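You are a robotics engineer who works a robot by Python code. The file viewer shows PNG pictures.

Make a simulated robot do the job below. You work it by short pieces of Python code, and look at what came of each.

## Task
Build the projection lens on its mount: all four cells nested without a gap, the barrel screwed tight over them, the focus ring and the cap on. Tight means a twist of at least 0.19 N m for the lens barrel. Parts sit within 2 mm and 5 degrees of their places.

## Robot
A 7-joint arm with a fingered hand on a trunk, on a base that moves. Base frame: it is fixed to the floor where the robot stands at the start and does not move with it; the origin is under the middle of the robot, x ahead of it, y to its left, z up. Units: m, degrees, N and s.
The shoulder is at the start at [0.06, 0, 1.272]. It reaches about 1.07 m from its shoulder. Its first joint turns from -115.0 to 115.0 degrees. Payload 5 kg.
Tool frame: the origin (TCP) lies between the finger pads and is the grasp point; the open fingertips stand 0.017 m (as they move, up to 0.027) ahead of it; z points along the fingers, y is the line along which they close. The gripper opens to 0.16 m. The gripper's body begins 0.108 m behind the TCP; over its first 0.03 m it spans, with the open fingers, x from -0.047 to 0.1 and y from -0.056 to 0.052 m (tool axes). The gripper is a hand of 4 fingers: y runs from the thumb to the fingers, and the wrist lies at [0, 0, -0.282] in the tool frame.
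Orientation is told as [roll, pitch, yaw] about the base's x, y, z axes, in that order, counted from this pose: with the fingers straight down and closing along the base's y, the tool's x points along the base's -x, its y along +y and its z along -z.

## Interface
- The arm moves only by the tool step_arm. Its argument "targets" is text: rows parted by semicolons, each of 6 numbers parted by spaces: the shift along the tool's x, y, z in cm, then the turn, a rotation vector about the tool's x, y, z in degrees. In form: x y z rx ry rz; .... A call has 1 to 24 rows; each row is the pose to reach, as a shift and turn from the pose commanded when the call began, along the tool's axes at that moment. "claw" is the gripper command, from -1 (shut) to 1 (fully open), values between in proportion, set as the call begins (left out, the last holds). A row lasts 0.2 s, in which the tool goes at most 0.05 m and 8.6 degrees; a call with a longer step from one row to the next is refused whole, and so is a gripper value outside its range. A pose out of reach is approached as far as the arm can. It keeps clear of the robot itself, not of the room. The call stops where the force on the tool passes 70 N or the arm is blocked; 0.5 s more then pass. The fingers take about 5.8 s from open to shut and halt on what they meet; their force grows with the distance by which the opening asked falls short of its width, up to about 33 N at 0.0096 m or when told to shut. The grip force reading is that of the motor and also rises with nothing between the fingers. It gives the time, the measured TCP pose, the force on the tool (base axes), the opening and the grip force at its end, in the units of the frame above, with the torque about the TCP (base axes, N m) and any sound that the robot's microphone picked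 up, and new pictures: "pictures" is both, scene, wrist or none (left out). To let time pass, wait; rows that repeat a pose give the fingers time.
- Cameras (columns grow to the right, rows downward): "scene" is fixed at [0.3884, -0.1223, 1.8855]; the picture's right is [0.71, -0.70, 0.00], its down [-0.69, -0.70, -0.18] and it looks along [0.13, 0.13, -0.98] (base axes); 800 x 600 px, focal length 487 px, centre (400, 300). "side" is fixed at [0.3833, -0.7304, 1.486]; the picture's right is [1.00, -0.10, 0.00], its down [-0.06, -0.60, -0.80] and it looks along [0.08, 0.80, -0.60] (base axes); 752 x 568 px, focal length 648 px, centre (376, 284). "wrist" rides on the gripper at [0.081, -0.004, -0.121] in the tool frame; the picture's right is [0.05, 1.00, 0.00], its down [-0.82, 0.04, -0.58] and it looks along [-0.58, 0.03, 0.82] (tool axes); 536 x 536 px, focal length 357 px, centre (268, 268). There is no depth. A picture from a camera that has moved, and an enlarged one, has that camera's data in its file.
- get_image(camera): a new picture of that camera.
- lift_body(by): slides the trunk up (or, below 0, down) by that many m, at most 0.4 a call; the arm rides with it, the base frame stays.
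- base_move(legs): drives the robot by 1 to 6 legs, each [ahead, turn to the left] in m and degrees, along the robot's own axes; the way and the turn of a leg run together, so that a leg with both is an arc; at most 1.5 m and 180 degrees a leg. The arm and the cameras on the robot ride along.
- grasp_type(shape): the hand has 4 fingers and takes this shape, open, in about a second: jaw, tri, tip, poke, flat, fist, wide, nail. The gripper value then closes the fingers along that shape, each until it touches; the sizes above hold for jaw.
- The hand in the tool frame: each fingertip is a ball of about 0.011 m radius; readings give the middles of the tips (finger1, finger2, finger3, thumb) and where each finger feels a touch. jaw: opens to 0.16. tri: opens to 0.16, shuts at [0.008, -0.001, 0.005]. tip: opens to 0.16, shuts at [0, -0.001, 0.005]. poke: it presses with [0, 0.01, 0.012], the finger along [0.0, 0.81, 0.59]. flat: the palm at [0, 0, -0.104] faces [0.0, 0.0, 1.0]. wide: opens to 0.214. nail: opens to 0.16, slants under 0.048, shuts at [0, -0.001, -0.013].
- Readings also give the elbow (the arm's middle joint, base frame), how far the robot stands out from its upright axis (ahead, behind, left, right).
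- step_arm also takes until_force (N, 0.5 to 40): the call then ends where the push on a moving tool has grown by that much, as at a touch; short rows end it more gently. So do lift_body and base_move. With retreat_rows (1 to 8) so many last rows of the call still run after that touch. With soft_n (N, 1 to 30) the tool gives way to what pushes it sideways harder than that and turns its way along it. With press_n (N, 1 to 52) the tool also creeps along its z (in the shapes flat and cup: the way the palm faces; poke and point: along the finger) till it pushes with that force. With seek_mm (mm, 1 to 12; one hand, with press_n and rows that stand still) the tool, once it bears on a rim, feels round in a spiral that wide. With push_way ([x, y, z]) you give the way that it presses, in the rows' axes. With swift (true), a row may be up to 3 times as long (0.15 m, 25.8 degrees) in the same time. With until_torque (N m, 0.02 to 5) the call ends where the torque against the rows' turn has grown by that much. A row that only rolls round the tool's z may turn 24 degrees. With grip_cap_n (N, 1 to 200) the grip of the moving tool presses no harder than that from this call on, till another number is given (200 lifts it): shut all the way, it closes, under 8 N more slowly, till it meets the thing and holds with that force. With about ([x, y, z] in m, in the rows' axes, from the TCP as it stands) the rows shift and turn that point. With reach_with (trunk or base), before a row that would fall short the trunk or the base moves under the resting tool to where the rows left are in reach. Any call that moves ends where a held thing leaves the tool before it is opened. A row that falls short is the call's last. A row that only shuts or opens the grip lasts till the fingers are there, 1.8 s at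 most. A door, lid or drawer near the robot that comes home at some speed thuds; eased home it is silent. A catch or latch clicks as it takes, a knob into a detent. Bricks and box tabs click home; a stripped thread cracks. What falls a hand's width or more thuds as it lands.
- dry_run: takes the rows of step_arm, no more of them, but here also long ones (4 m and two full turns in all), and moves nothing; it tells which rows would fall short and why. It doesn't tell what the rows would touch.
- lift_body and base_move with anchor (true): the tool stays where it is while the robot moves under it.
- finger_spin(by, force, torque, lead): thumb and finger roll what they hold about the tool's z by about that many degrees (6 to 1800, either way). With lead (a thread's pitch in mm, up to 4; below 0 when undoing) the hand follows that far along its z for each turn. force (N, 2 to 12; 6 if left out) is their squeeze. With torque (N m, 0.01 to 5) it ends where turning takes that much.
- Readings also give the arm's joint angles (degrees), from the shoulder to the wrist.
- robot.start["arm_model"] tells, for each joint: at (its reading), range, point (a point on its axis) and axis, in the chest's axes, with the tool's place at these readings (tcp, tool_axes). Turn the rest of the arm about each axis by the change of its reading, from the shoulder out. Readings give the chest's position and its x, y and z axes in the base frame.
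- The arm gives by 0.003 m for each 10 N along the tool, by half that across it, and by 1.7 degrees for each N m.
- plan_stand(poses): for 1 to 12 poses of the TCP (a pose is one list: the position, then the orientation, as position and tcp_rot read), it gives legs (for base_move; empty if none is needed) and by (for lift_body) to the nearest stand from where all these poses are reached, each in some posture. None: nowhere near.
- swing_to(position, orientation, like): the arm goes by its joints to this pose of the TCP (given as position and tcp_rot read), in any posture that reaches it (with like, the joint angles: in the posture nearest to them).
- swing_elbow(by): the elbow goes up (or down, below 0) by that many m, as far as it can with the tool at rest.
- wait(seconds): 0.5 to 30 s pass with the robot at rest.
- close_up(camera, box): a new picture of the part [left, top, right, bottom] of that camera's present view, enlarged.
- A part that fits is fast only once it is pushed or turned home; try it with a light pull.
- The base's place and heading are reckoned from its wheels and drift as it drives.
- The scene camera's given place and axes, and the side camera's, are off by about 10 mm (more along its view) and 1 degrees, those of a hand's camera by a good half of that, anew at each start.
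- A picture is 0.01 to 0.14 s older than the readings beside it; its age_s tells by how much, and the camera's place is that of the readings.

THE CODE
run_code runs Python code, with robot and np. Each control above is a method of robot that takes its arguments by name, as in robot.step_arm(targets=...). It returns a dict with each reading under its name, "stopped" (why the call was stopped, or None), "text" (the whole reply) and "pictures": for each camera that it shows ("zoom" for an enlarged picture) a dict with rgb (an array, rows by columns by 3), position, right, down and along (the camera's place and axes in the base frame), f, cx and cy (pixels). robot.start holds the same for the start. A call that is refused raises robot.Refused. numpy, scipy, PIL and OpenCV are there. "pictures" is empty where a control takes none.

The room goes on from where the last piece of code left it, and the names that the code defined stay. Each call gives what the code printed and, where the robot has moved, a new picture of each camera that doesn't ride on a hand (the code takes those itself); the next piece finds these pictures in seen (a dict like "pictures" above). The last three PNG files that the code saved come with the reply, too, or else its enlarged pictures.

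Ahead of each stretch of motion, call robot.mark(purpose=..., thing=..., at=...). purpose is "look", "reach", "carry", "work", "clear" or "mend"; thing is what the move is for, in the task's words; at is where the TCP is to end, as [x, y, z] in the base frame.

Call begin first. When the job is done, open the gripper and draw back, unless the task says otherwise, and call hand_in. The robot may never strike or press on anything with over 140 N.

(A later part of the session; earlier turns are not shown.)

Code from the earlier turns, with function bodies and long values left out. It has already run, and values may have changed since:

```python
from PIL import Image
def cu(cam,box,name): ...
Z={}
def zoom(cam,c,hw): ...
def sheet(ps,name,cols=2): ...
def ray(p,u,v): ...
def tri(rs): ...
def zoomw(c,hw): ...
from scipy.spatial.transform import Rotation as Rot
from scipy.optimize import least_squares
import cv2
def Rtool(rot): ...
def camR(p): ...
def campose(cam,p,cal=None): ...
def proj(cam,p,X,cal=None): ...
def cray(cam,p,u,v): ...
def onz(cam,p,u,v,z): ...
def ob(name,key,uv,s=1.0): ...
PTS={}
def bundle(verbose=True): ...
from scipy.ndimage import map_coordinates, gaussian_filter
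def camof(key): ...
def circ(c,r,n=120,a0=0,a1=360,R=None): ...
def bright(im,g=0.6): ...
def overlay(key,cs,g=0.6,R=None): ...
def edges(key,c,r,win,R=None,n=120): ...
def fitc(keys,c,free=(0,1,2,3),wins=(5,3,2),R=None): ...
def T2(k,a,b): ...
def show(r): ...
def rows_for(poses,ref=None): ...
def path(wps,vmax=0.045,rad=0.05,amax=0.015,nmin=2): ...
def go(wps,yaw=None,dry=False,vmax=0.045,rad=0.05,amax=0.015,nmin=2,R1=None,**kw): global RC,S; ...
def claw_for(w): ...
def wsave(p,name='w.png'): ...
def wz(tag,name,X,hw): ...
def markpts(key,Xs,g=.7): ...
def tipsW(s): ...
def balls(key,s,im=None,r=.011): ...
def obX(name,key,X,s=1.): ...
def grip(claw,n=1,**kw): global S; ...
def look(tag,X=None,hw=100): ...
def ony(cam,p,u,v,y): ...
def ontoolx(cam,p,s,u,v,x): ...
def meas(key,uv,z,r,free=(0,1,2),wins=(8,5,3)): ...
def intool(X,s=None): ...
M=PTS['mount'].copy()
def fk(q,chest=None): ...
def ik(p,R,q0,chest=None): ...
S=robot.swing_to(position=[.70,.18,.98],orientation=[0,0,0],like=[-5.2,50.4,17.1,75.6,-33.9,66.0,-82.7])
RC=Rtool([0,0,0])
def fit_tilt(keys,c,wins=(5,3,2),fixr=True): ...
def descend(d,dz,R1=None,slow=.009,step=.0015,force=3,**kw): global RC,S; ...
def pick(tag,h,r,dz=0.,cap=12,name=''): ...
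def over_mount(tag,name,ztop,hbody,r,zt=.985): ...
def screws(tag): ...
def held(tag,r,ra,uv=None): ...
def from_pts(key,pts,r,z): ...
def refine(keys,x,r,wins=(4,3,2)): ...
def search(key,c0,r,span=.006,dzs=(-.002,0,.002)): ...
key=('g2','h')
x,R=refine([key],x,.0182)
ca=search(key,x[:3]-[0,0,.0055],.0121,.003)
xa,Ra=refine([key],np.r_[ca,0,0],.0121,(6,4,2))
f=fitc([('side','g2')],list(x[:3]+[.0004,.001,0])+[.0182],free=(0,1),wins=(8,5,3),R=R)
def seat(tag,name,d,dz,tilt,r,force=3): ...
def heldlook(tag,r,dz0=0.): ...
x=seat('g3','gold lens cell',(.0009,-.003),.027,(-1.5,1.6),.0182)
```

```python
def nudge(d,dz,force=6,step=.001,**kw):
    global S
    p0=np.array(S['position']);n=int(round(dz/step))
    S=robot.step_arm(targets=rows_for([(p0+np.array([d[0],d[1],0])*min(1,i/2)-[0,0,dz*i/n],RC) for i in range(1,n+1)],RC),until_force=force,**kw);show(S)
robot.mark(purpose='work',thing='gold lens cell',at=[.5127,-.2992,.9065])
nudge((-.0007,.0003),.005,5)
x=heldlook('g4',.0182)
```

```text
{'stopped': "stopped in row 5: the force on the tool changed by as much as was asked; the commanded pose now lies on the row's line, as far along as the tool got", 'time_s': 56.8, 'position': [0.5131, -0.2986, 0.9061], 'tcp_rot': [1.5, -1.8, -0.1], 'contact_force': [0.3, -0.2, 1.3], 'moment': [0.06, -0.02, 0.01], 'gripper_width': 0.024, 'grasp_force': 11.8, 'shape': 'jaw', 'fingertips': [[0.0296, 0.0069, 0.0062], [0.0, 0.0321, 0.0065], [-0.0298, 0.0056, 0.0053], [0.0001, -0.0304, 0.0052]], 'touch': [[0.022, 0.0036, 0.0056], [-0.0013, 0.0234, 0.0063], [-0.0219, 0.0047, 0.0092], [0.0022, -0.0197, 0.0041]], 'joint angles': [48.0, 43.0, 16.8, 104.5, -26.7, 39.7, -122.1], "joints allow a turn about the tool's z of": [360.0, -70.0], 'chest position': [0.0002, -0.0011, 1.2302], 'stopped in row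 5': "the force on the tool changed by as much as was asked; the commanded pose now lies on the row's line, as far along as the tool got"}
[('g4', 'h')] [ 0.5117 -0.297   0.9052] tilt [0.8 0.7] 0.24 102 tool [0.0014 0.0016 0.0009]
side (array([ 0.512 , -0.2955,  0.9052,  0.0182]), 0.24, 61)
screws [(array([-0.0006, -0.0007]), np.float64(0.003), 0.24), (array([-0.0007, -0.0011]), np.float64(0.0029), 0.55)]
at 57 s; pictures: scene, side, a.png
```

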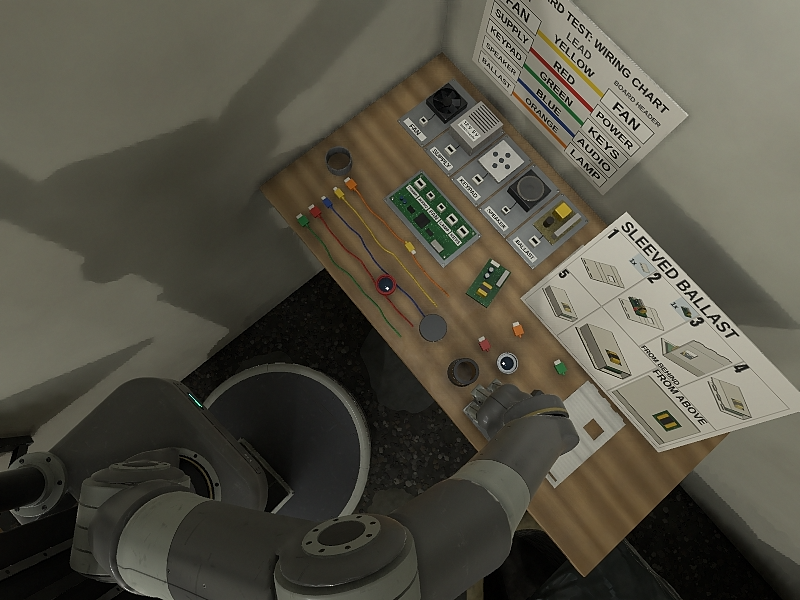

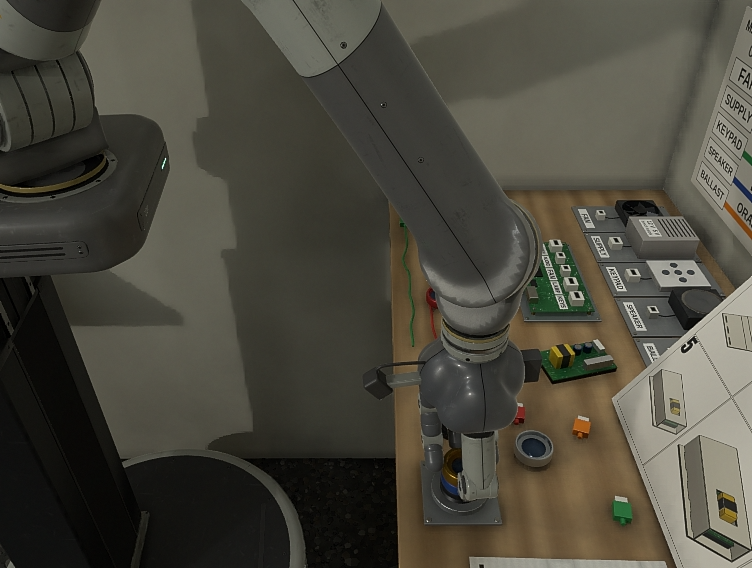

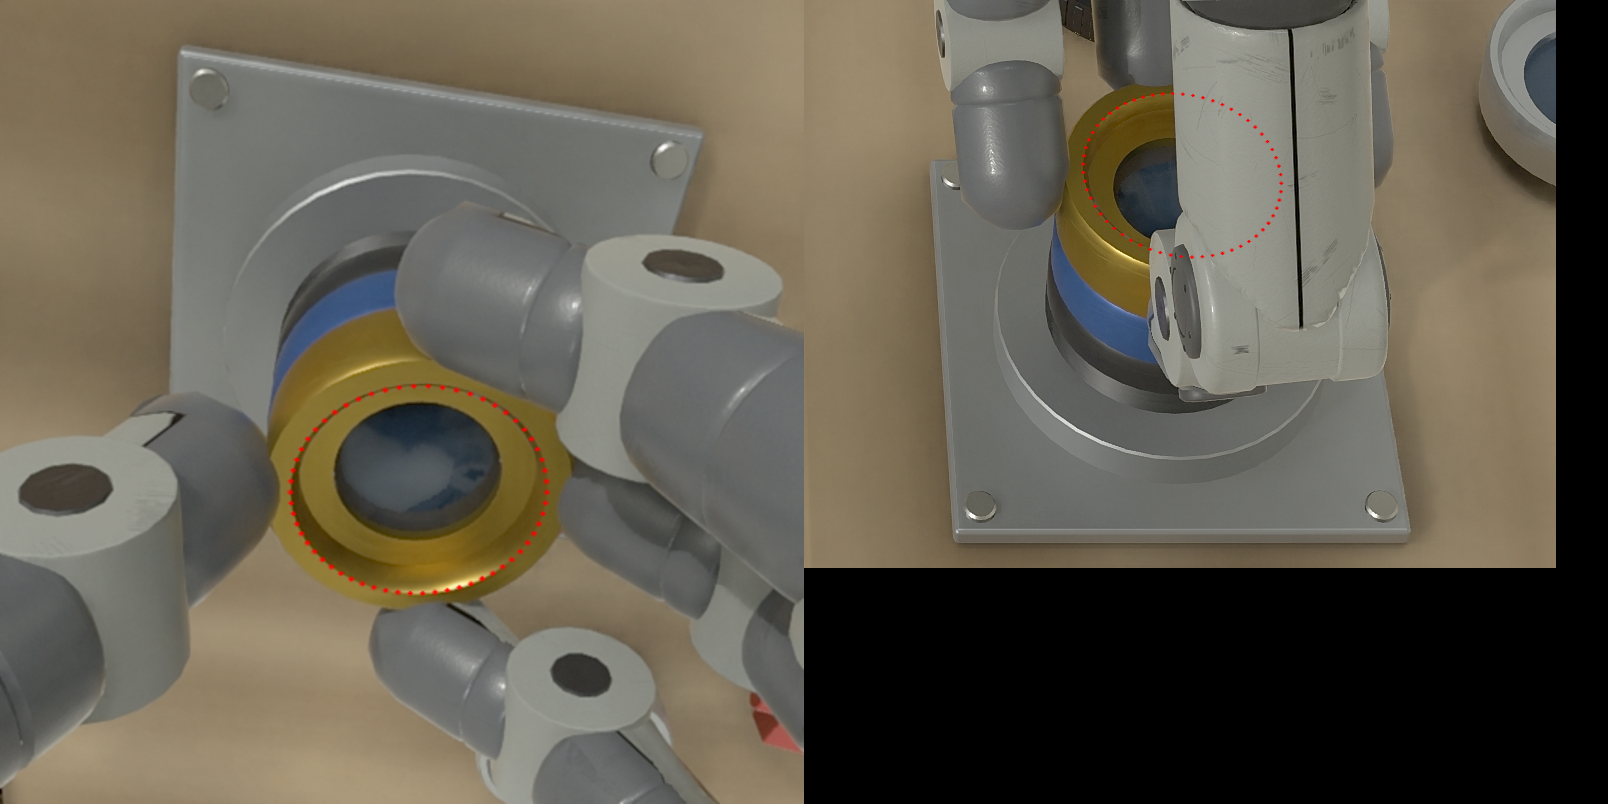

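```python
P0=robot.start['pictures']
print('poster corner',tri([cray('scene',P0['scene'],521,298),cray('side',P0['side'],612,398),cray('wrist',P0['wrist'],372.5,360)]))
print('poster 5',tri([cray('scene',P0['scene'],564,272),cray('side',P0['side'],690,343),cray('wrist',P0['wrist'],364,448)]))
k=('scene','silver')
red_plug=np.array([onz('scene',Z[k],*u,.86)[:2] for u in[(163,135),(231,98),(267,163),(200,201),(243,206),(233,183)]]);print(red_plug)
or_plug=np.array([onz('scene',Z[k],*u,.86)[:2] for u in[(445,10),(472,78),(513,88),(542,50)]]);print(or_plug)
sv=PTS['silver']
for yaw in(20,10,0,-10,-20,-30,-40,-50,-60,-70,-80,-90):
    T=(sv+np.array([[.03,.04,0],[0,.04,0],[-.03,.04,0]])@Rtool([0,0,yaw]).T)[:,:2]
    print(yaw,[round(float(np.linalg.norm(T[:,None]-Q[None],axis=2).min()-.0105),4) for Q in(red_plug,or_plug)])
```

```text
poster corner (array([ 0.7347, -0.1796,  0.8579]), [np.float64(0.0015797793952534937), np.float64(0.0006343172605068117), np.float64(0.0015971288532675514)])
poster 5 (array([ 0.7979, -0.201 ,  0.9662]), [np.float64(0.00036473656986098864), np.float64(0.0012009695545711415), np.float64(0.0014368714897326986)])
[[ 0.5985 -0.1814]
 [ 0.6176 -0.1874]
 [ 0.6118 -0.2052]
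 [ 0.5928 -0.1995]
 [ 0.5995 -0.2082]
 [ 0.602  -0.2024]]
[[ 0.6729 -0.2114]
 [ 0.6647 -0.228 ]
 [ 0.6702 -0.2372]
 [ 0.6827 -0.236 ]]
20 [-0.0023, 0.0374]
10 [-0.0052, 0.0288]
0 [-0.0024, 0.02]
-10 [-0.0018, 0.0116]
-20 [-0.0052, 0.0042]
-30 [-0.0099, 0.0009]
-40 [-0.0078, 0.0031]
-50 [-0.0024, 0.0067]
-60 [0.0058, 0.0116]
-70 [0.014, 0.0111]
-80 [0.0221, 0.0134]
-90 [0.03, 0.0067]
at 57 s; pictures: none, as the robot has not moved
```

```python
robot.mark(purpose='clear',thing='gold lens cell',at=S['position'])
grip(claw_for(.058))
if not S.get('touch'):
    robot.mark(purpose='reach',thing='silver lens cell',at=sv.round(4).tolist())
    p0=np.array(S['position'])
    pts,s=path([[p0[0],p0[1],.962],[sv[0],sv[1],.962],[sv[0],sv[1],.912]],vmax=.02,rad=.03,amax=.008)
    R1=Rtool([0,0,-70]);rv=Rot.from_matrix(RC.T@R1).as_rotvec();n=len(pts);k=np.clip((np.arange(1,n+1)-2)/(n-2.5),0,1);print(n,np.diff(k).max()*70)
    S=robot.step_arm(targets=rows_for([(p,RC@Rot.from_rotvec(rv*a).as_matrix()) for p,a in zip(pts,k)],RC));RC=R1;show(S)
    look('s1',sv,110);key=('s1','z')
    h,R=refine([key],np.r_[search(key,sv,.0202),0,0],.0202)
    wsave(Z['s1','full'])
```

```text
{'stopped': None, 'time_s': 58.3, 'position': [0.5131, -0.2986, 0.906], 'tcp_rot': [1.5, -1.8, -0.1], 'contact_force': [0.4, 0.2, 0.0], 'mean force': [-0.06, -0.11, 0.45], 'moment': [-0.01, 0.0, -0.01], 'gripper_width': 0.0597, 'grasp_force': 0.1, 'shape': 'jaw', 'fingertips': [[0.0299, 0.0395, 0.0055], [-0.0001, 0.0398, 0.0062], [-0.0299, 0.0399, 0.0074], [-0.0001, -0.0422, 0.0041]], 'joint angles': [47.9, 43.0, 16.8, 104.5, -26.7, 39.7, -122.0], "joints allow a turn about the tool's z of": [360.0, -70.0], 'chest position': [0.0002, -0.0011, 1.2302]}
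12 7.368421052631579
{'stopped': None, 'time_s': 61.1, 'position': [0.6071, -0.2521, 0.9138], 'tcp_rot': [0.0, -0.2, -69.9], 'contact_force': [-0.2, 1.0, 0.0], 'moment': [-0.05, 0.01, -0.02], 'gripper_width': 0.0589, 'grasp_force': 0.1, 'shape': 'jaw', 'fingertips': [[0.0299, 0.0395, 0.0055], [-0.0001, 0.0398, 0.0062], [-0.0299, 0.0399, 0.0074], [-0.0001, -0.0422, 0.0041]], 'joint angles': [25.2, 47.3, 0.6, 91.2, -13.4, 48.2, -56.8], "joints allow a turn about the tool's z of": [300.0, -140.0], 'chest position': [0.0002, -0.0008, 1.2302]}
[('s1', 'z')] [ 0.6084 -0.2514  0.8707] tilt [ 0.6 -0.1] 0.08 112 tool [0.0003 0.0015 0.0431]
at 61 s; pictures: scene, side, a.png, w.png
```

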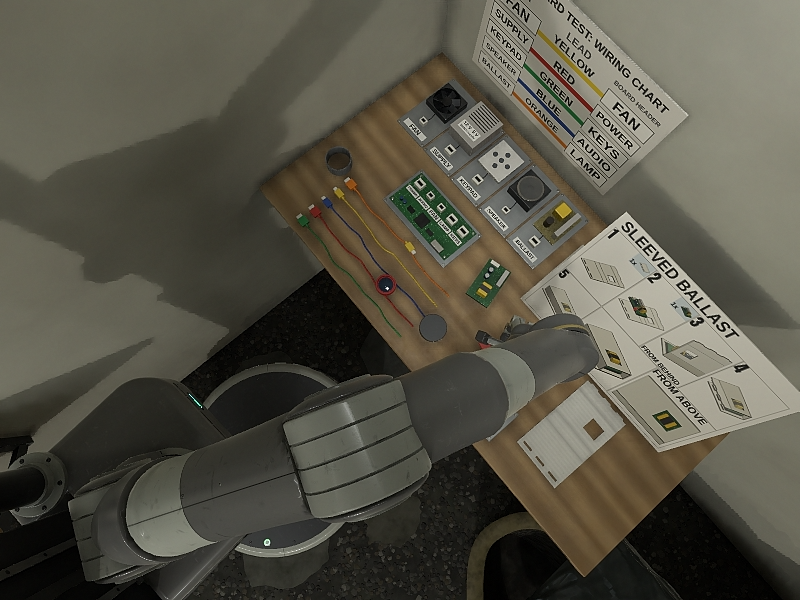

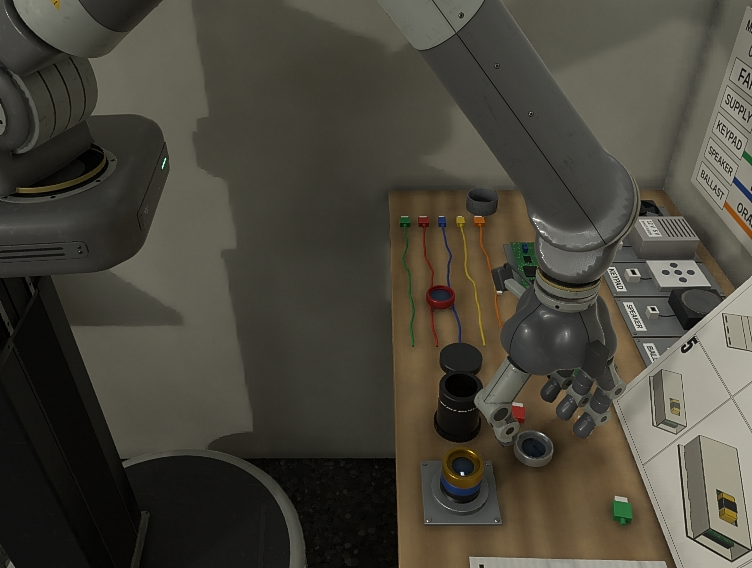

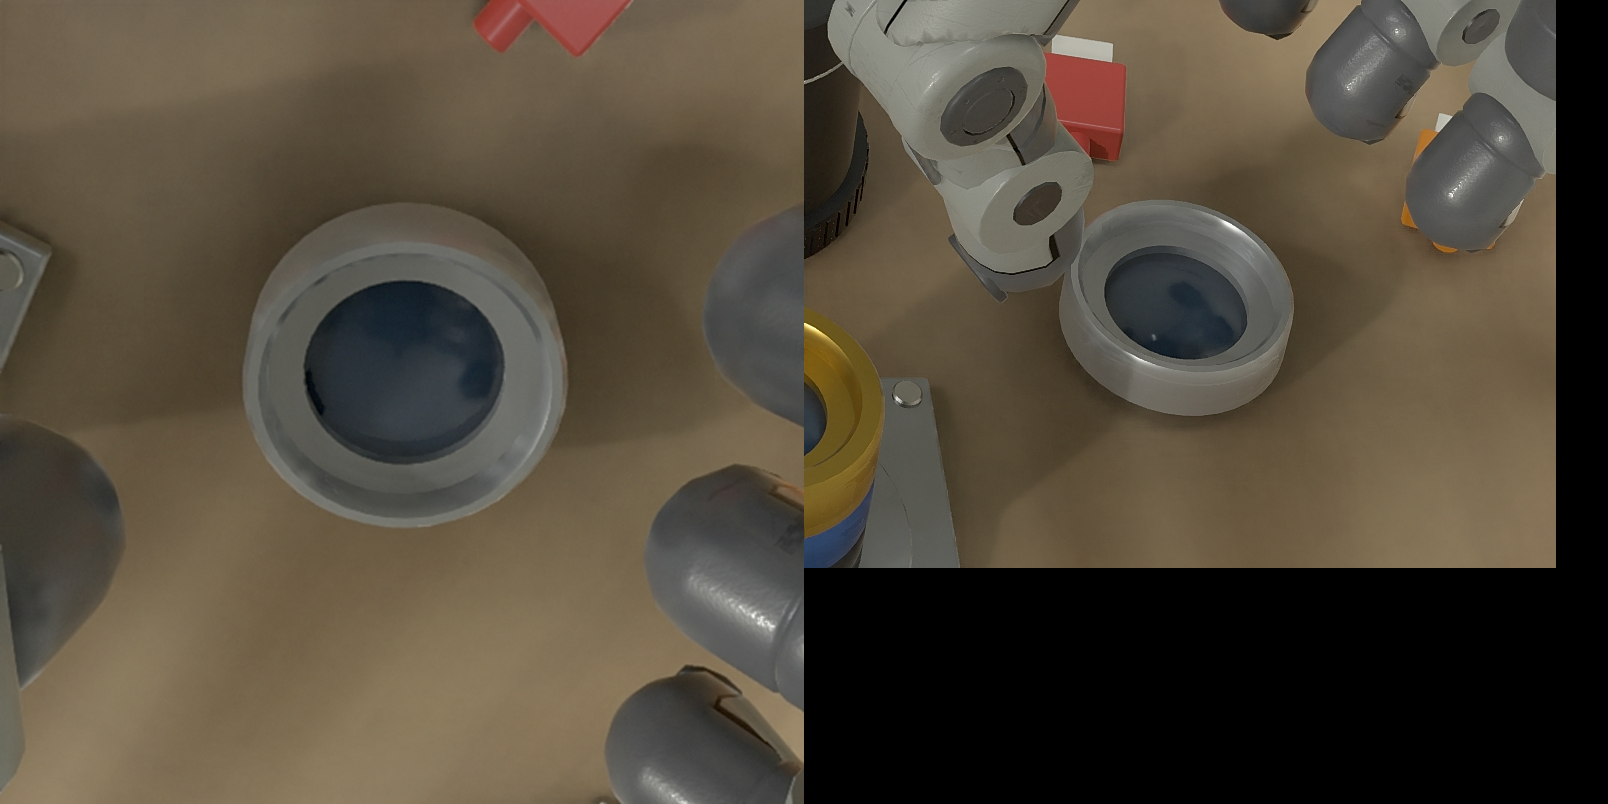

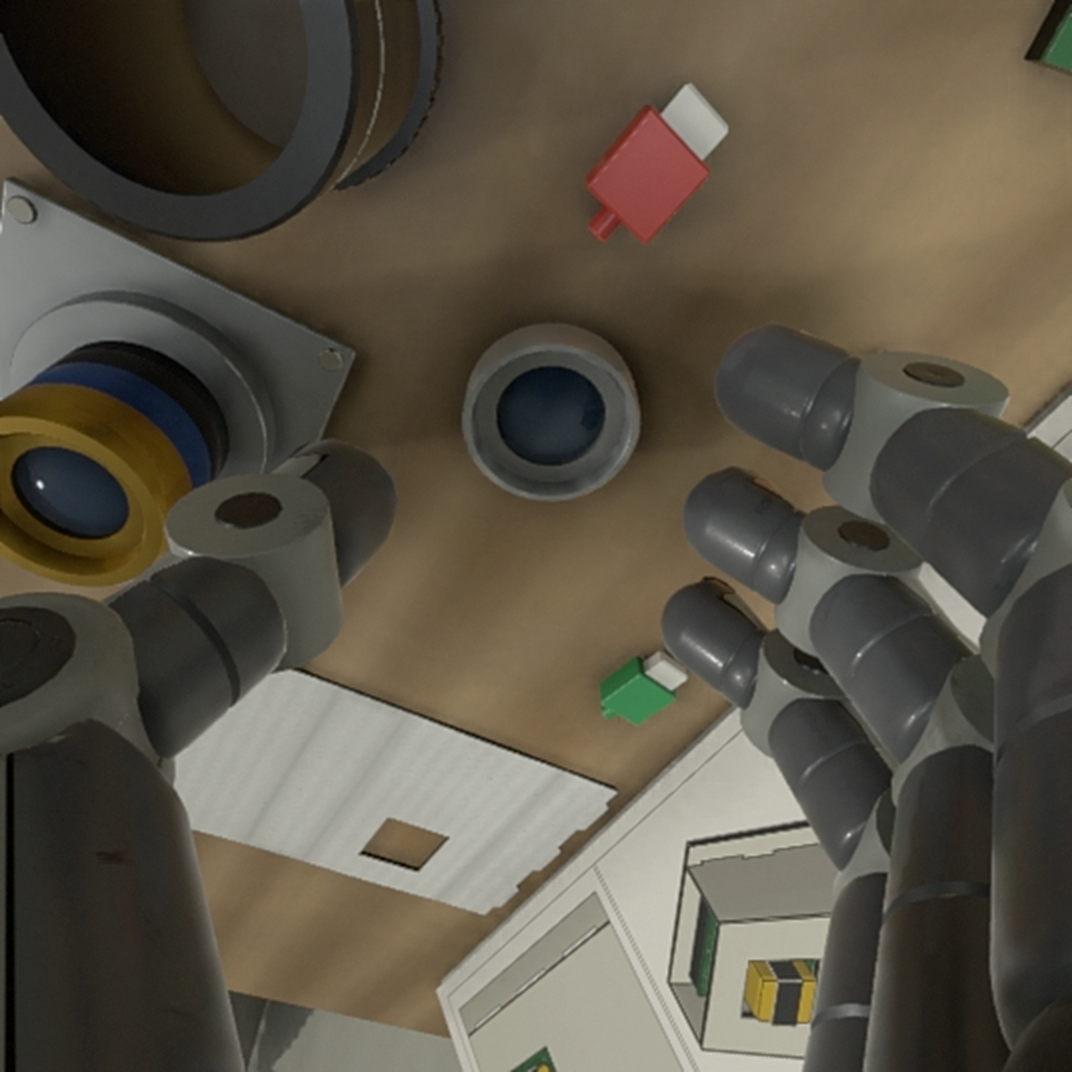

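```python
Z['side','m2']=zoom('side',(461,478),48);wz('s1','stack',np.array([M[0],M[1],.906]),80)
xg,R=refine([('side','m2')],np.r_[search(('side','m2'),[M[0],M[1],.9065],.0182,.003),0,0],.0182)
print(fitc([('side','m2')],[.5117,-.2963,.9065,.0182],free=(0,2)))
def pick(tag,h,r,dz=0.,cap=12,name=''):
    t=np.array(h[:3])+[0,0,dz]
    robot.mark(purpose='reach',thing=name,at=t.round(4).tolist())
    go([t+[0,0,.024],t],vmax=.012,amax=.006,until_force=4)
    look(tag+'a');key=(tag+'a','z')
    f=fitc([key],list(search(key,h[:3],r,.004))+[r],free=(0,1,2),wins=(5,3));it=intool(f[0]);print(f,it)
    if f[1]<.6 and f[2]>80 and abs(it[0])<.003 and abs(it[1])<.004 and abs(it[2]-dz)<.003:
        grip(-1,grip_cap_n=cap)
        return bool(S.get('touch') and all(S['touch']))
def over_mount(tag,name,ztop,hbody,r,zt=.985,yaw=None,**kw):
    robot.mark(purpose='carry',thing=name,at=[float(M[0]),float(M[1]),round(ztop+hbody,4)])
    p0=np.array(S['position'])
    go([[p0[0],p0[1],zt],[M[0],M[1],zt],[M[0],M[1],ztop+hbody+.024]],rad=.04,yaw=yaw,**kw)
    return heldlook(tag,r)
ok=pick('s',[h[0],h[1],.871],.0202,dz=.0002,name='silver lens cell',cap=10);print(ok)
if ok: x=over_mount('s2','silver lens cell',.9065,.0125,.0202,zt=.962,vmax=.03,amax=.01)
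```

```text
[('side', 'm2')] [ 0.5117 -0.2966  0.9068] tilt [0.5 0. ] 0.08 101 tool [-0.0089 -0.1049  0.007 ]
(array([ 0.5118, -0.2963,  0.9064,  0.0182]), 0.26, 107)
{'stopped': None, 'time_s': 63.2, 'position': [0.6092, -0.2512, 0.8697], 'tcp_rot': [0.0, -0.1, -70.1], 'contact_force': [0.2, -0.6, 0.5], 'moment': [0.04, 0.01, -0.04], 'gripper_width': 0.0589, 'grasp_force': 0.0, 'shape': 'jaw', 'fingertips': [[0.0299, 0.0395, 0.0055], [-0.0001, 0.0398, 0.0062], [-0.0299, 0.0399, 0.0074], [-0.0001, -0.0422, 0.0041]], 'joint angles': [25.2, 52.1, 0.8, 89.7, -12.5, 44.3, -55.4], "joints allow a turn about the tool's z of": [290.0, -140.0], 'chest position': [0.0003, -0.0011, 1.2302]}
(array([ 0.6097, -0.2522,  0.8707,  0.0202]), 0.25, 118) [-0.0012  0.0002 -0.001 ]
{'stopped': None, 'time_s': 66.1, 'position': [0.6093, -0.2511, 0.87], 'tcp_rot': [0.1, -0.1, -70.1], 'contact_force': [0.4, 0.2, 0.0], 'mean force': [-0.17, 0.01, -0.07], 'moment': [-0.03, -0.03, -0.03], 'gripper_width': 0.0272, 'grasp_force': 7.2, 'shape': 'jaw', 'fingertips': [[0.0305, 0.0088, 0.0062], [0.0002, 0.0312, 0.0059], [-0.0302, 0.0074, 0.0061], [-0.0003, -0.032, 0.0042]], 'touch': [[0.022, 0.0052, 0.0058], [0.0004, 0.0227, 0.0087], [-0.0212, 0.0061, 0.0056], [0.0002, -0.0218, 0.0061]], 'joint angles': [25.2, 52.1, 0.8, 89.8, -12.5, 44.3, -55.4], "joints allow a turn about the tool's z of": [290.0, -140.0], 'chest position': [0.0002, -0.0011, 1.2302]}
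True
{'stopped': None, 'time_s': 68.5, 'position': [0.5105, -0.2976, 0.9437], 'tcp_rot': [0.1, -0.1, -70.1], 'contact_force': [-0.2, -0.4, -0.8], 'moment': [-0.04, 0.02, -0.02], 'gripper_width': 0.0262, 'grasp_force': 7.2, 'shape': 'jaw', 'fingertips': [[0.0305, 0.0088, 0.0062], [0.0002, 0.0312, 0.0059], [-0.0302, 0.0074, 0.0061], [-0.0003, -0.032, 0.0042]], 'touch': [[0.0219, 0.0063, 0.0061], [0.0006, 0.0236, 0.0077], [-0.0208, 0.0059, 0.0062], [0.0004, -0.0221, 0.0056]], 'joint angles': [34.2, 37.6, 0.9, 104.6, -12.1, 43.8, -64.2], "joints allow a turn about the tool's z of": [330.0, -140.0], 'chest position': [0.0002, -0.001, 1.2302]}
[('s2', 'h')] [ 0.5107 -0.2966  0.9444] tilt [0.2 0.9] 0.21 111 tool [ 0.0009  0.0005 -0.0007]
side (array([ 0.5103, -0.2961,  0.9444,  0.0202]), 0.25, 112)
screws [(array([0.0009, 0.0001]), np.float64(0.003), 0.29), (array([ 0.0007, -0.0001]), np.float64(0.0026), 0.01)]
at 69 s; pictures: scene, side, a.png
```

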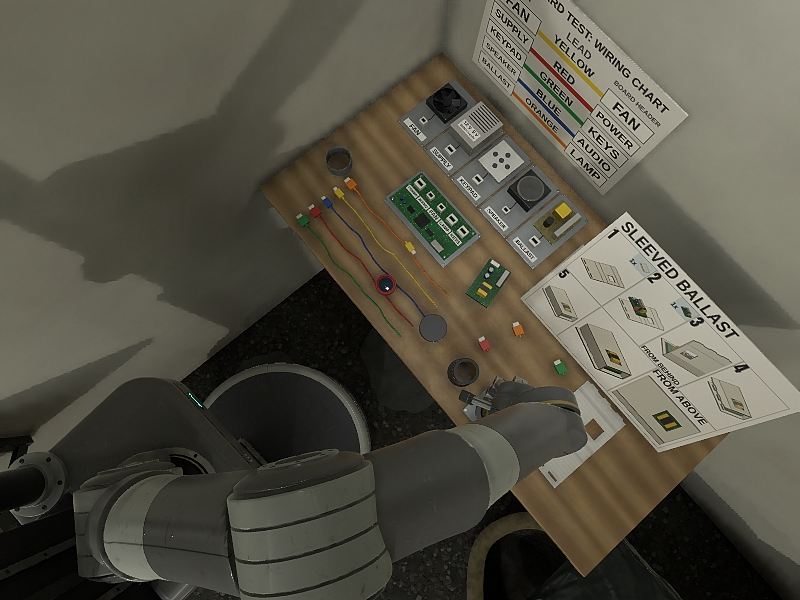

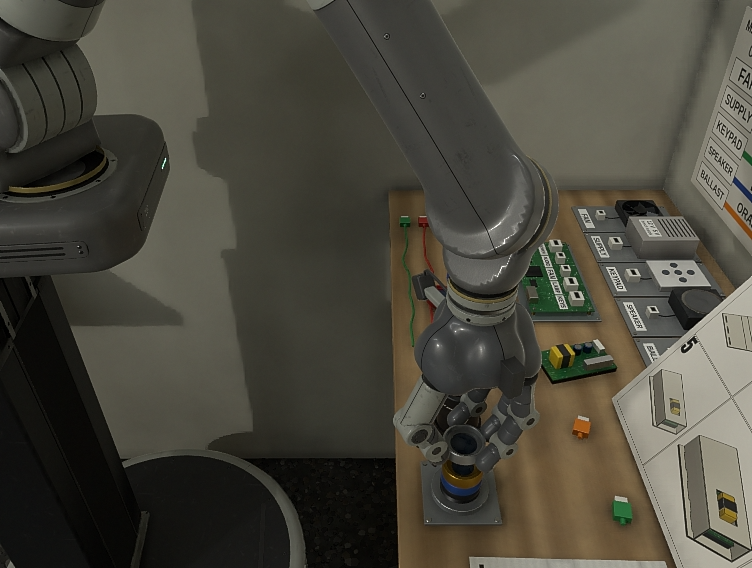

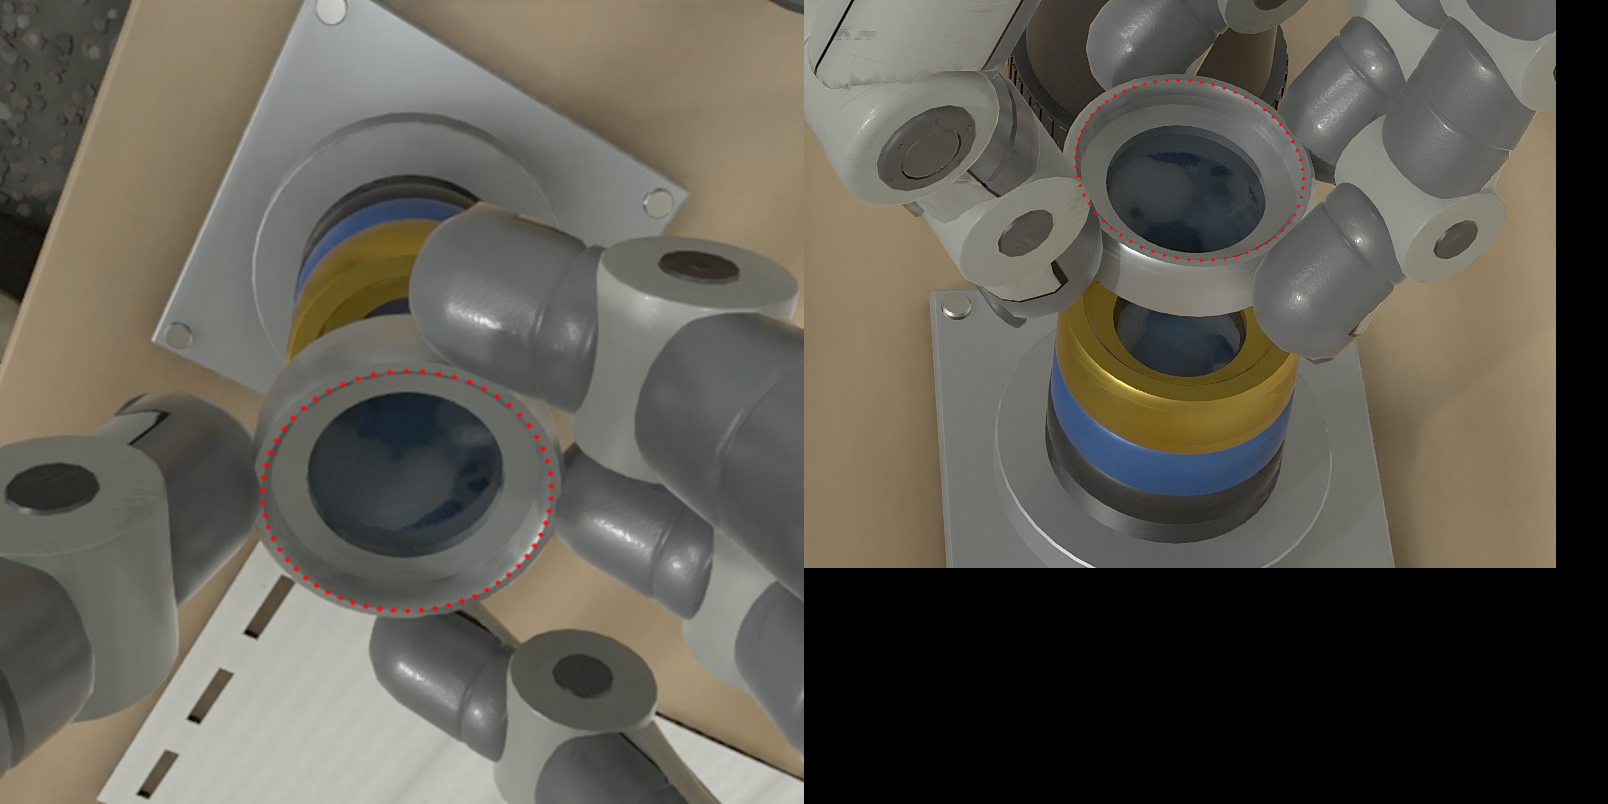

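```python
x=seat('s3','silver lens cell',(.0011,-.0001),.0257,(0,.5),.0202,force=5)
```

```text
{'stopped': "stopped in row 12: the force on the tool changed by as much as was asked; the commanded pose now lies on the row's line, as far along as the tool got", 'time_s': 71.5, 'position': [0.5108, -0.2992, 0.9167], 'tcp_rot': [0.5, -0.1, -70.0], 'contact_force': [-0.7, 0.5, 3.4], 'moment': [0.0, 0.01, 0.01], 'gripper_width': 0.0252, 'grasp_force': 10.5, 'shape': 'jaw', 'fingertips': [[0.0305, 0.0088, 0.0062], [0.0002, 0.0312, 0.0059], [-0.0299, 0.0063, 0.0056], [-0.0003, -0.032, 0.0042]], 'touch': [[0.0218, 0.006, 0.006], [0.0014, 0.0233, 0.0068], [-0.0205, 0.0046, 0.0065], [0.0009, -0.0224, 0.0064]], 'joint angles': [34.4, 40.4, 1.1, 104.6, -11.1, 40.1, -63.3], "joints allow a turn about the tool's z of": [320.0, -140.0], 'chest position': [0.0, -0.001, 1.2302], 'stopped in row 12': "the force on the tool changed by as much as was asked; the commanded pose now lies on the row's line, as far along as the tool got"}
[('s3', 'h')] [ 0.5123 -0.2959  0.9176] tilt [ 0.3 -0.2] 0.21 116 tool [ 0.0026  0.0026 -0.0009]
side (array([ 0.5117, -0.2953,  0.9176,  0.0202]), 0.41, 113)
screws [(array([-0.0009,  0.0006]), np.float64(0.0026), 0.75), (array([0.0004, 0.0018]), np.float64(0.0037), 1.17)]
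at 72 s; pictures: scene, side, a.png
```

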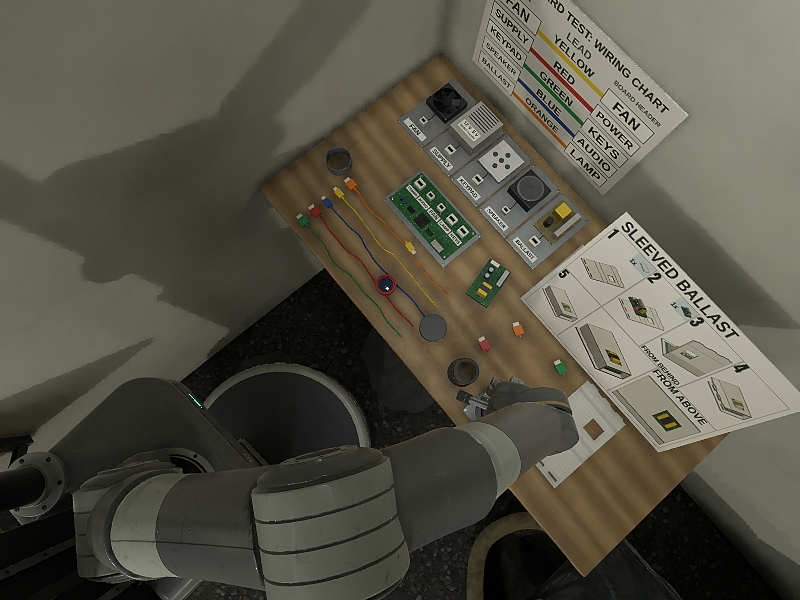

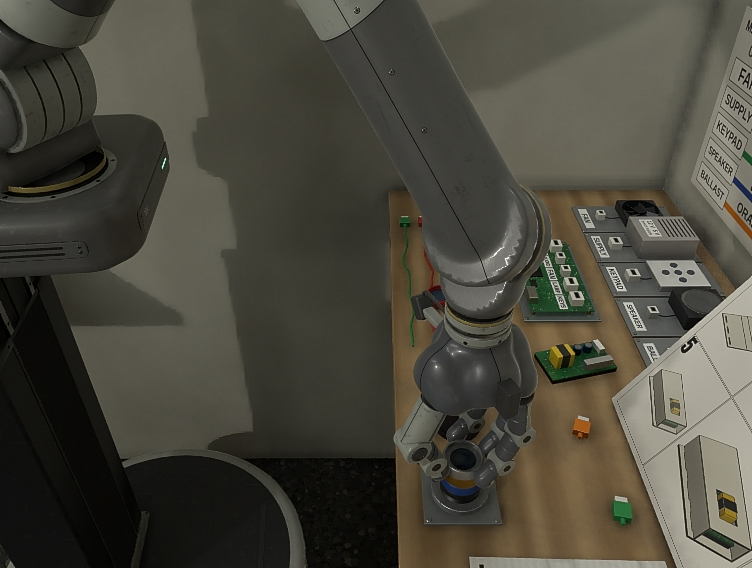

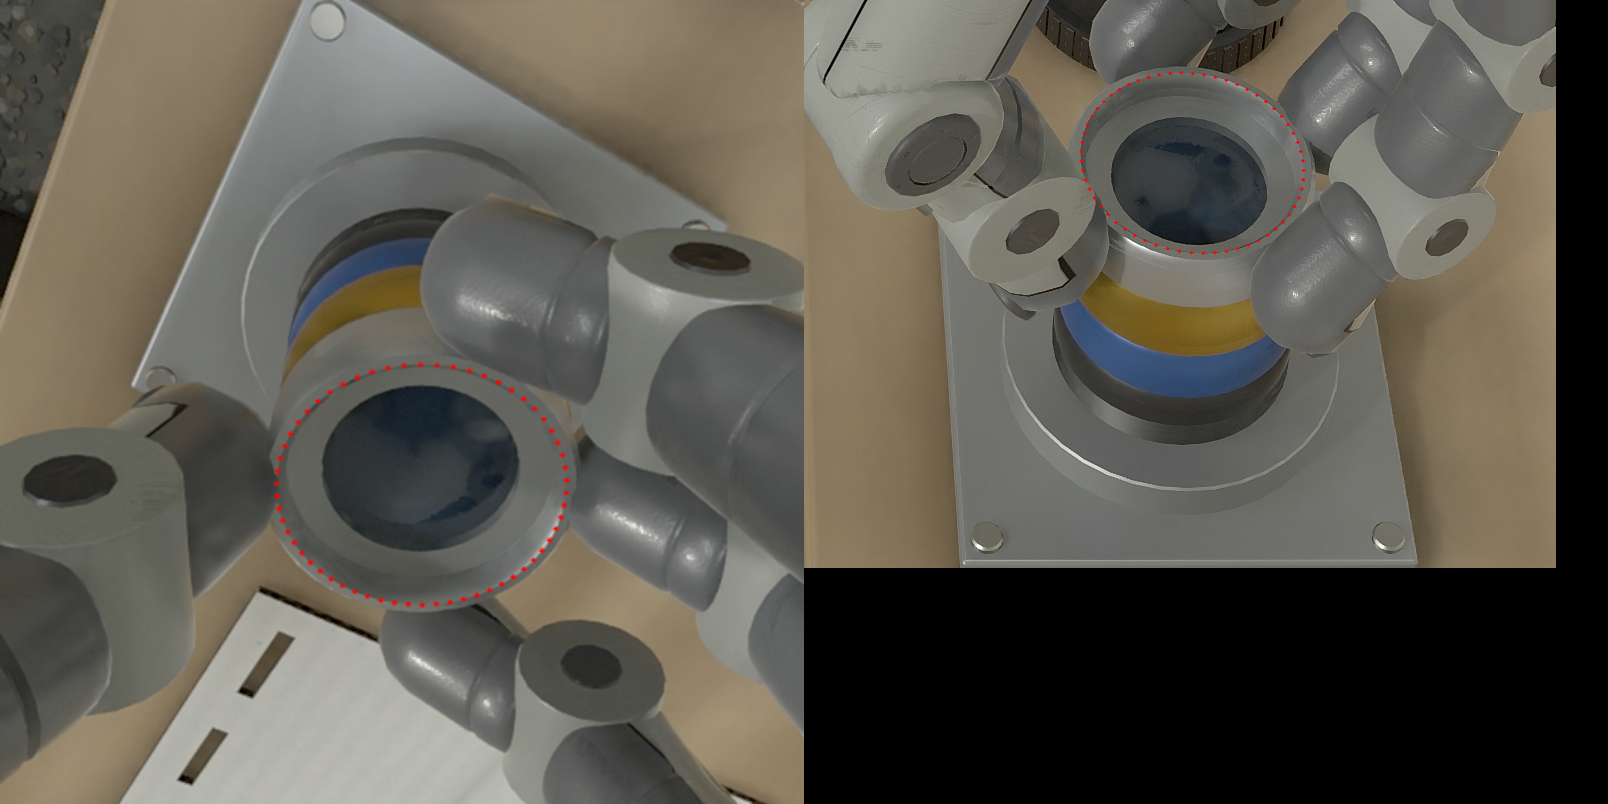

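```python
robot.mark(purpose='clear',thing='silver lens cell',at=S['position'])
grip(claw_for(.06))
rd=PTS['red']
def stack(tag,z,r):
    X=np.array([M[0],M[1],(z+.86)/2])
    Z['side',tag]=zoom('side',proj('side',P0['side'],X),56);Z['scene',tag]=zoom('scene',proj('scene',P0['scene'],X),36)
    ks=[('side',tag),('scene',tag)];x,R=refine(ks,np.r_[search(ks[0],[M[0],M[1],z],r,.003),0,0],r,(6,4,3,2))
    sheet([overlay(k,[list(x[:3])+[r]],R=R) for k in ks],'b.png');return x
if not S.get('touch'):
    robot.mark(purpose='reach',thing='red lens cell',at=rd.round(4).tolist())
    p0=np.array(S['position'])
    go([[p0[0],p0[1],.98],[rd[0],rd[1],.97],[rd[0],rd[1],.908]],yaw=-20,rad=.04)
    look('r1',rd,110);key=('r1','z')
    h,R=refine([key],np.r_[search(key,rd,.0189),0,0],.0189)
    xs=stack('m3',.9185,.0202)
```

```text
{'stopped': None, 'time_s': 73.0, 'position': [0.5118, -0.2982, 0.9164], 'tcp_rot': [0.5, -0.1, -70.0], 'contact_force': [-0.3, 0.4, 0.5], 'mean force': [-0.28, -0.1, 1.15], 'moment': [-0.02, 0.0, 0.01], 'gripper_width': 0.061, 'grasp_force': 0.1, 'shape': 'jaw', 'fingertips': [[0.0295, 0.0413, 0.006], [0.0003, 0.041, 0.0058], [-0.0296, 0.0413, 0.0066], [-0.0001, -0.0431, 0.004]], 'joint angles': [34.4, 40.5, 1.1, 104.6, -11.1, 40.0, -63.3], "joints allow a turn about the tool's z of": [320.0, -140.0], 'chest position': [0.0002, -0.0011, 1.2302]}
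{'stopped': None, 'time_s': 76.2, 'position': [0.5507, 0.0476, 0.9082], 'tcp_rot': [-0.1, 0.1, -19.9], 'contact_force': [0.6, -0.1, 0.1], 'moment': [0.0, -0.02, -0.02], 'gripper_width': 0.0601, 'grasp_force': 0.0, 'shape': 'jaw', 'fingertips': [[0.0295, 0.0413, 0.006], [0.0003, 0.041, 0.0058], [-0.0296, 0.0413, 0.0066], [-0.0001, -0.0431, 0.004]], 'joint angles': [5.2, 38.1, 12.8, 113.2, -25.0, 35.3, -60.3], "joints allow a turn about the tool's z of": [330.0, -140.0], 'chest position': [0.0001, -0.001, 1.2302]}
[('r1', 'z')] [0.5487 0.0478 0.8707] tilt [0.2 0.1] 0.02 120 tool [ 0.0019 -0.0005  0.0376]
[('side', 'm3'), ('scene', 'm3')] [ 0.5125 -0.2947  0.9177] tilt [ 0.6 -0.1] 0.27 190 tool [-0.0806 -0.3349 -0.0091]
at 76 s; pictures: scene, side, a.png, b.png
```

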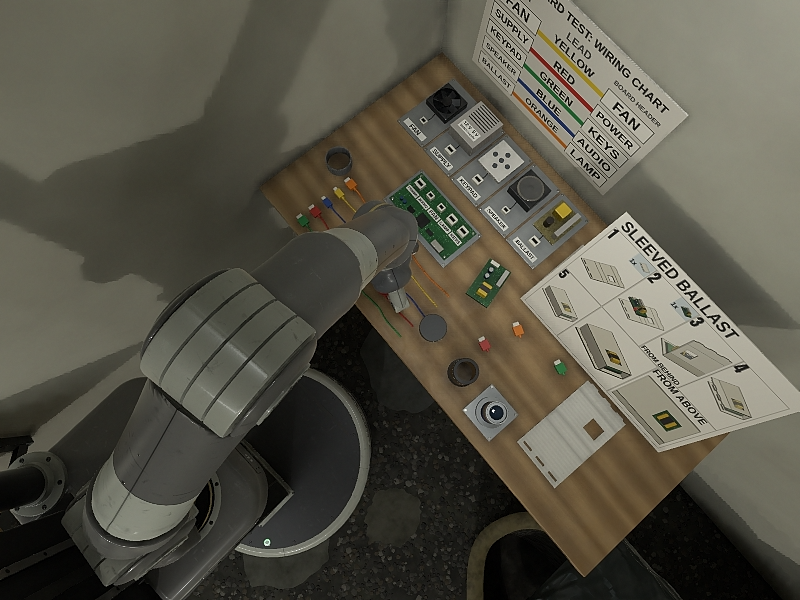

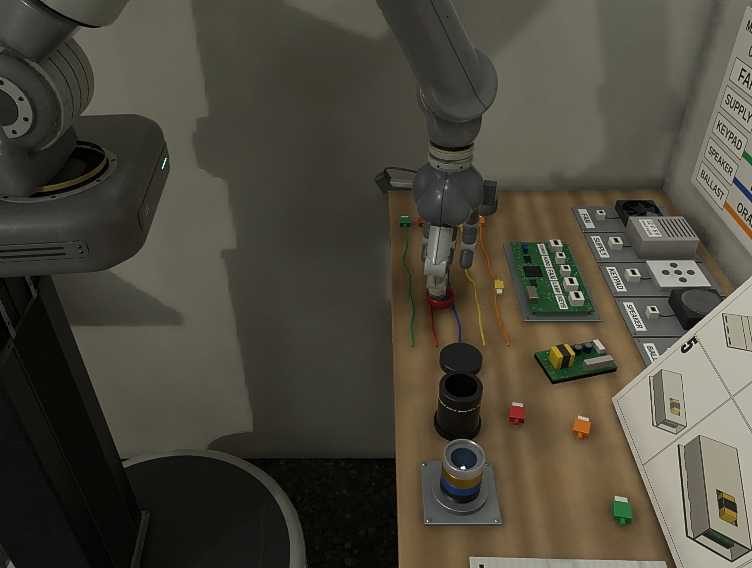

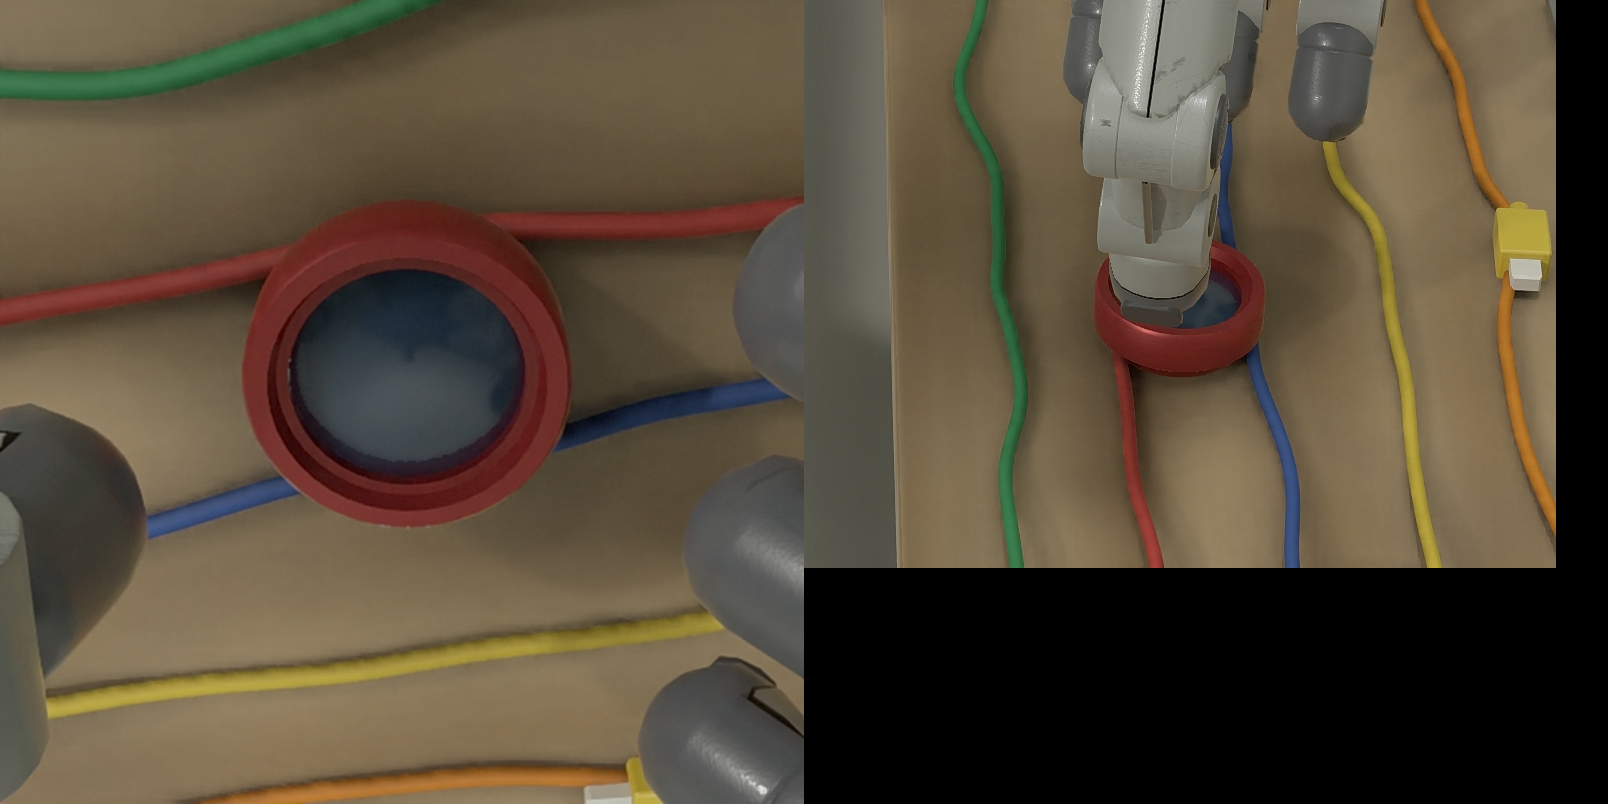

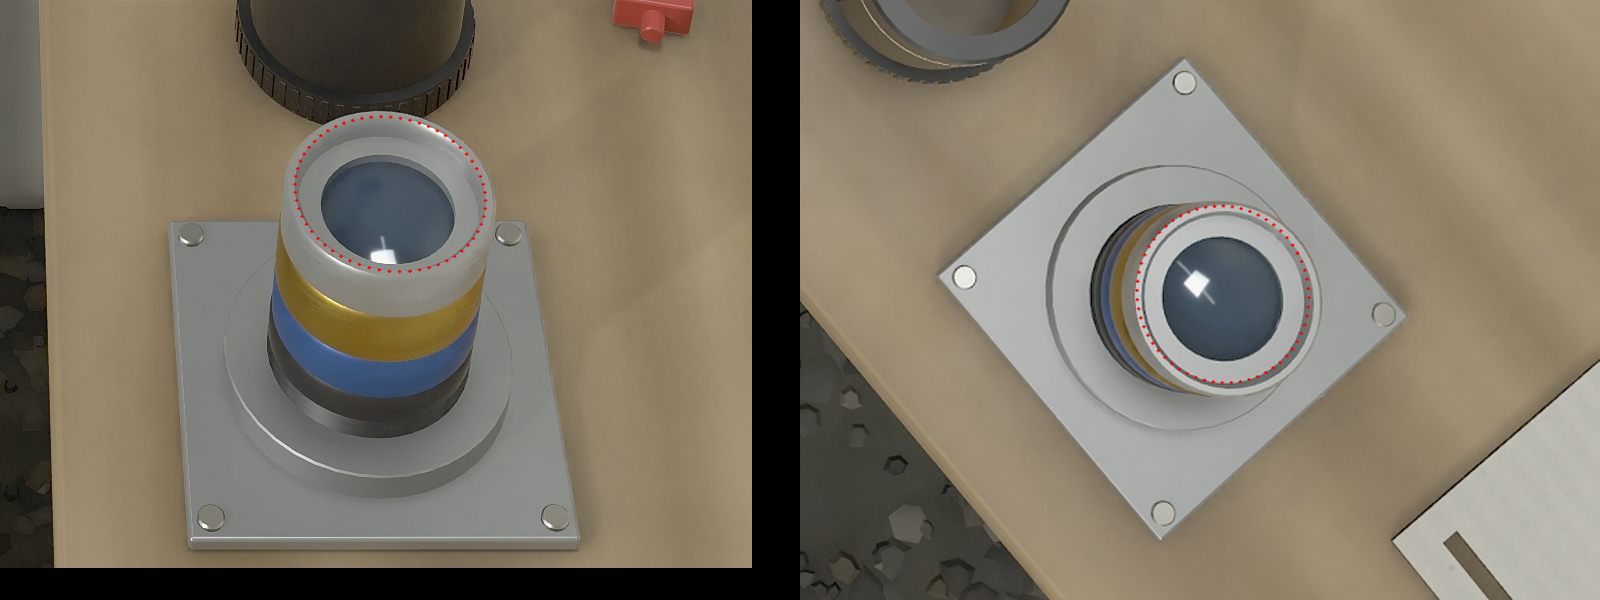

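```python
ks=[('side','m3'),('scene','m3')]
for k in ks: print(k,search(k,[.5125,-.2947,.9122],.0141,.003,dzs=(0,)))
print('aperture',fitc(ks,[.5122,-.2952,.9125,.0141],wins=(8,5,3,2)))
print('silver on table aperture',fitc([('side','silver'),('scene','silver')],list(sv-[0,0,.0055])+[.0141],wins=(8,5,3,2)),sv)
a=zoom('side',proj('side',P0['side'],[M[0],M[1],.893]),42)
Image.fromarray(cv2.resize(bright(a['rgb']),None,fx=2,fy=2,interpolation=cv2.INTER_CUBIC)).save('a.png')
Z['side','m3b']=a
Image.fromarray(cv2.resize(overlay(('side','m3b'),[[M[0],M[1],z,.0225] for z in(.865,.8795,.8915,.9065,.9185)]),None,fx=2,fy=2,interpolation=cv2.INTER_CUBIC)).save('b.png')
```

```text
('side', 'm3') [ 0.5123 -0.2945  0.9122]
('scene', 'm3') [ 0.5123 -0.2961  0.9122]
aperture (array([ 0.512 , -0.296 ,  0.914 ,  0.0143]), 0.25, 239)
silver on table aperture (array([ 0.6084, -0.2524,  0.8656,  0.0143]), 0.25, 237) [ 0.6084 -0.2525  0.871 ]
at 76 s; pictures: a.png, b.png
```

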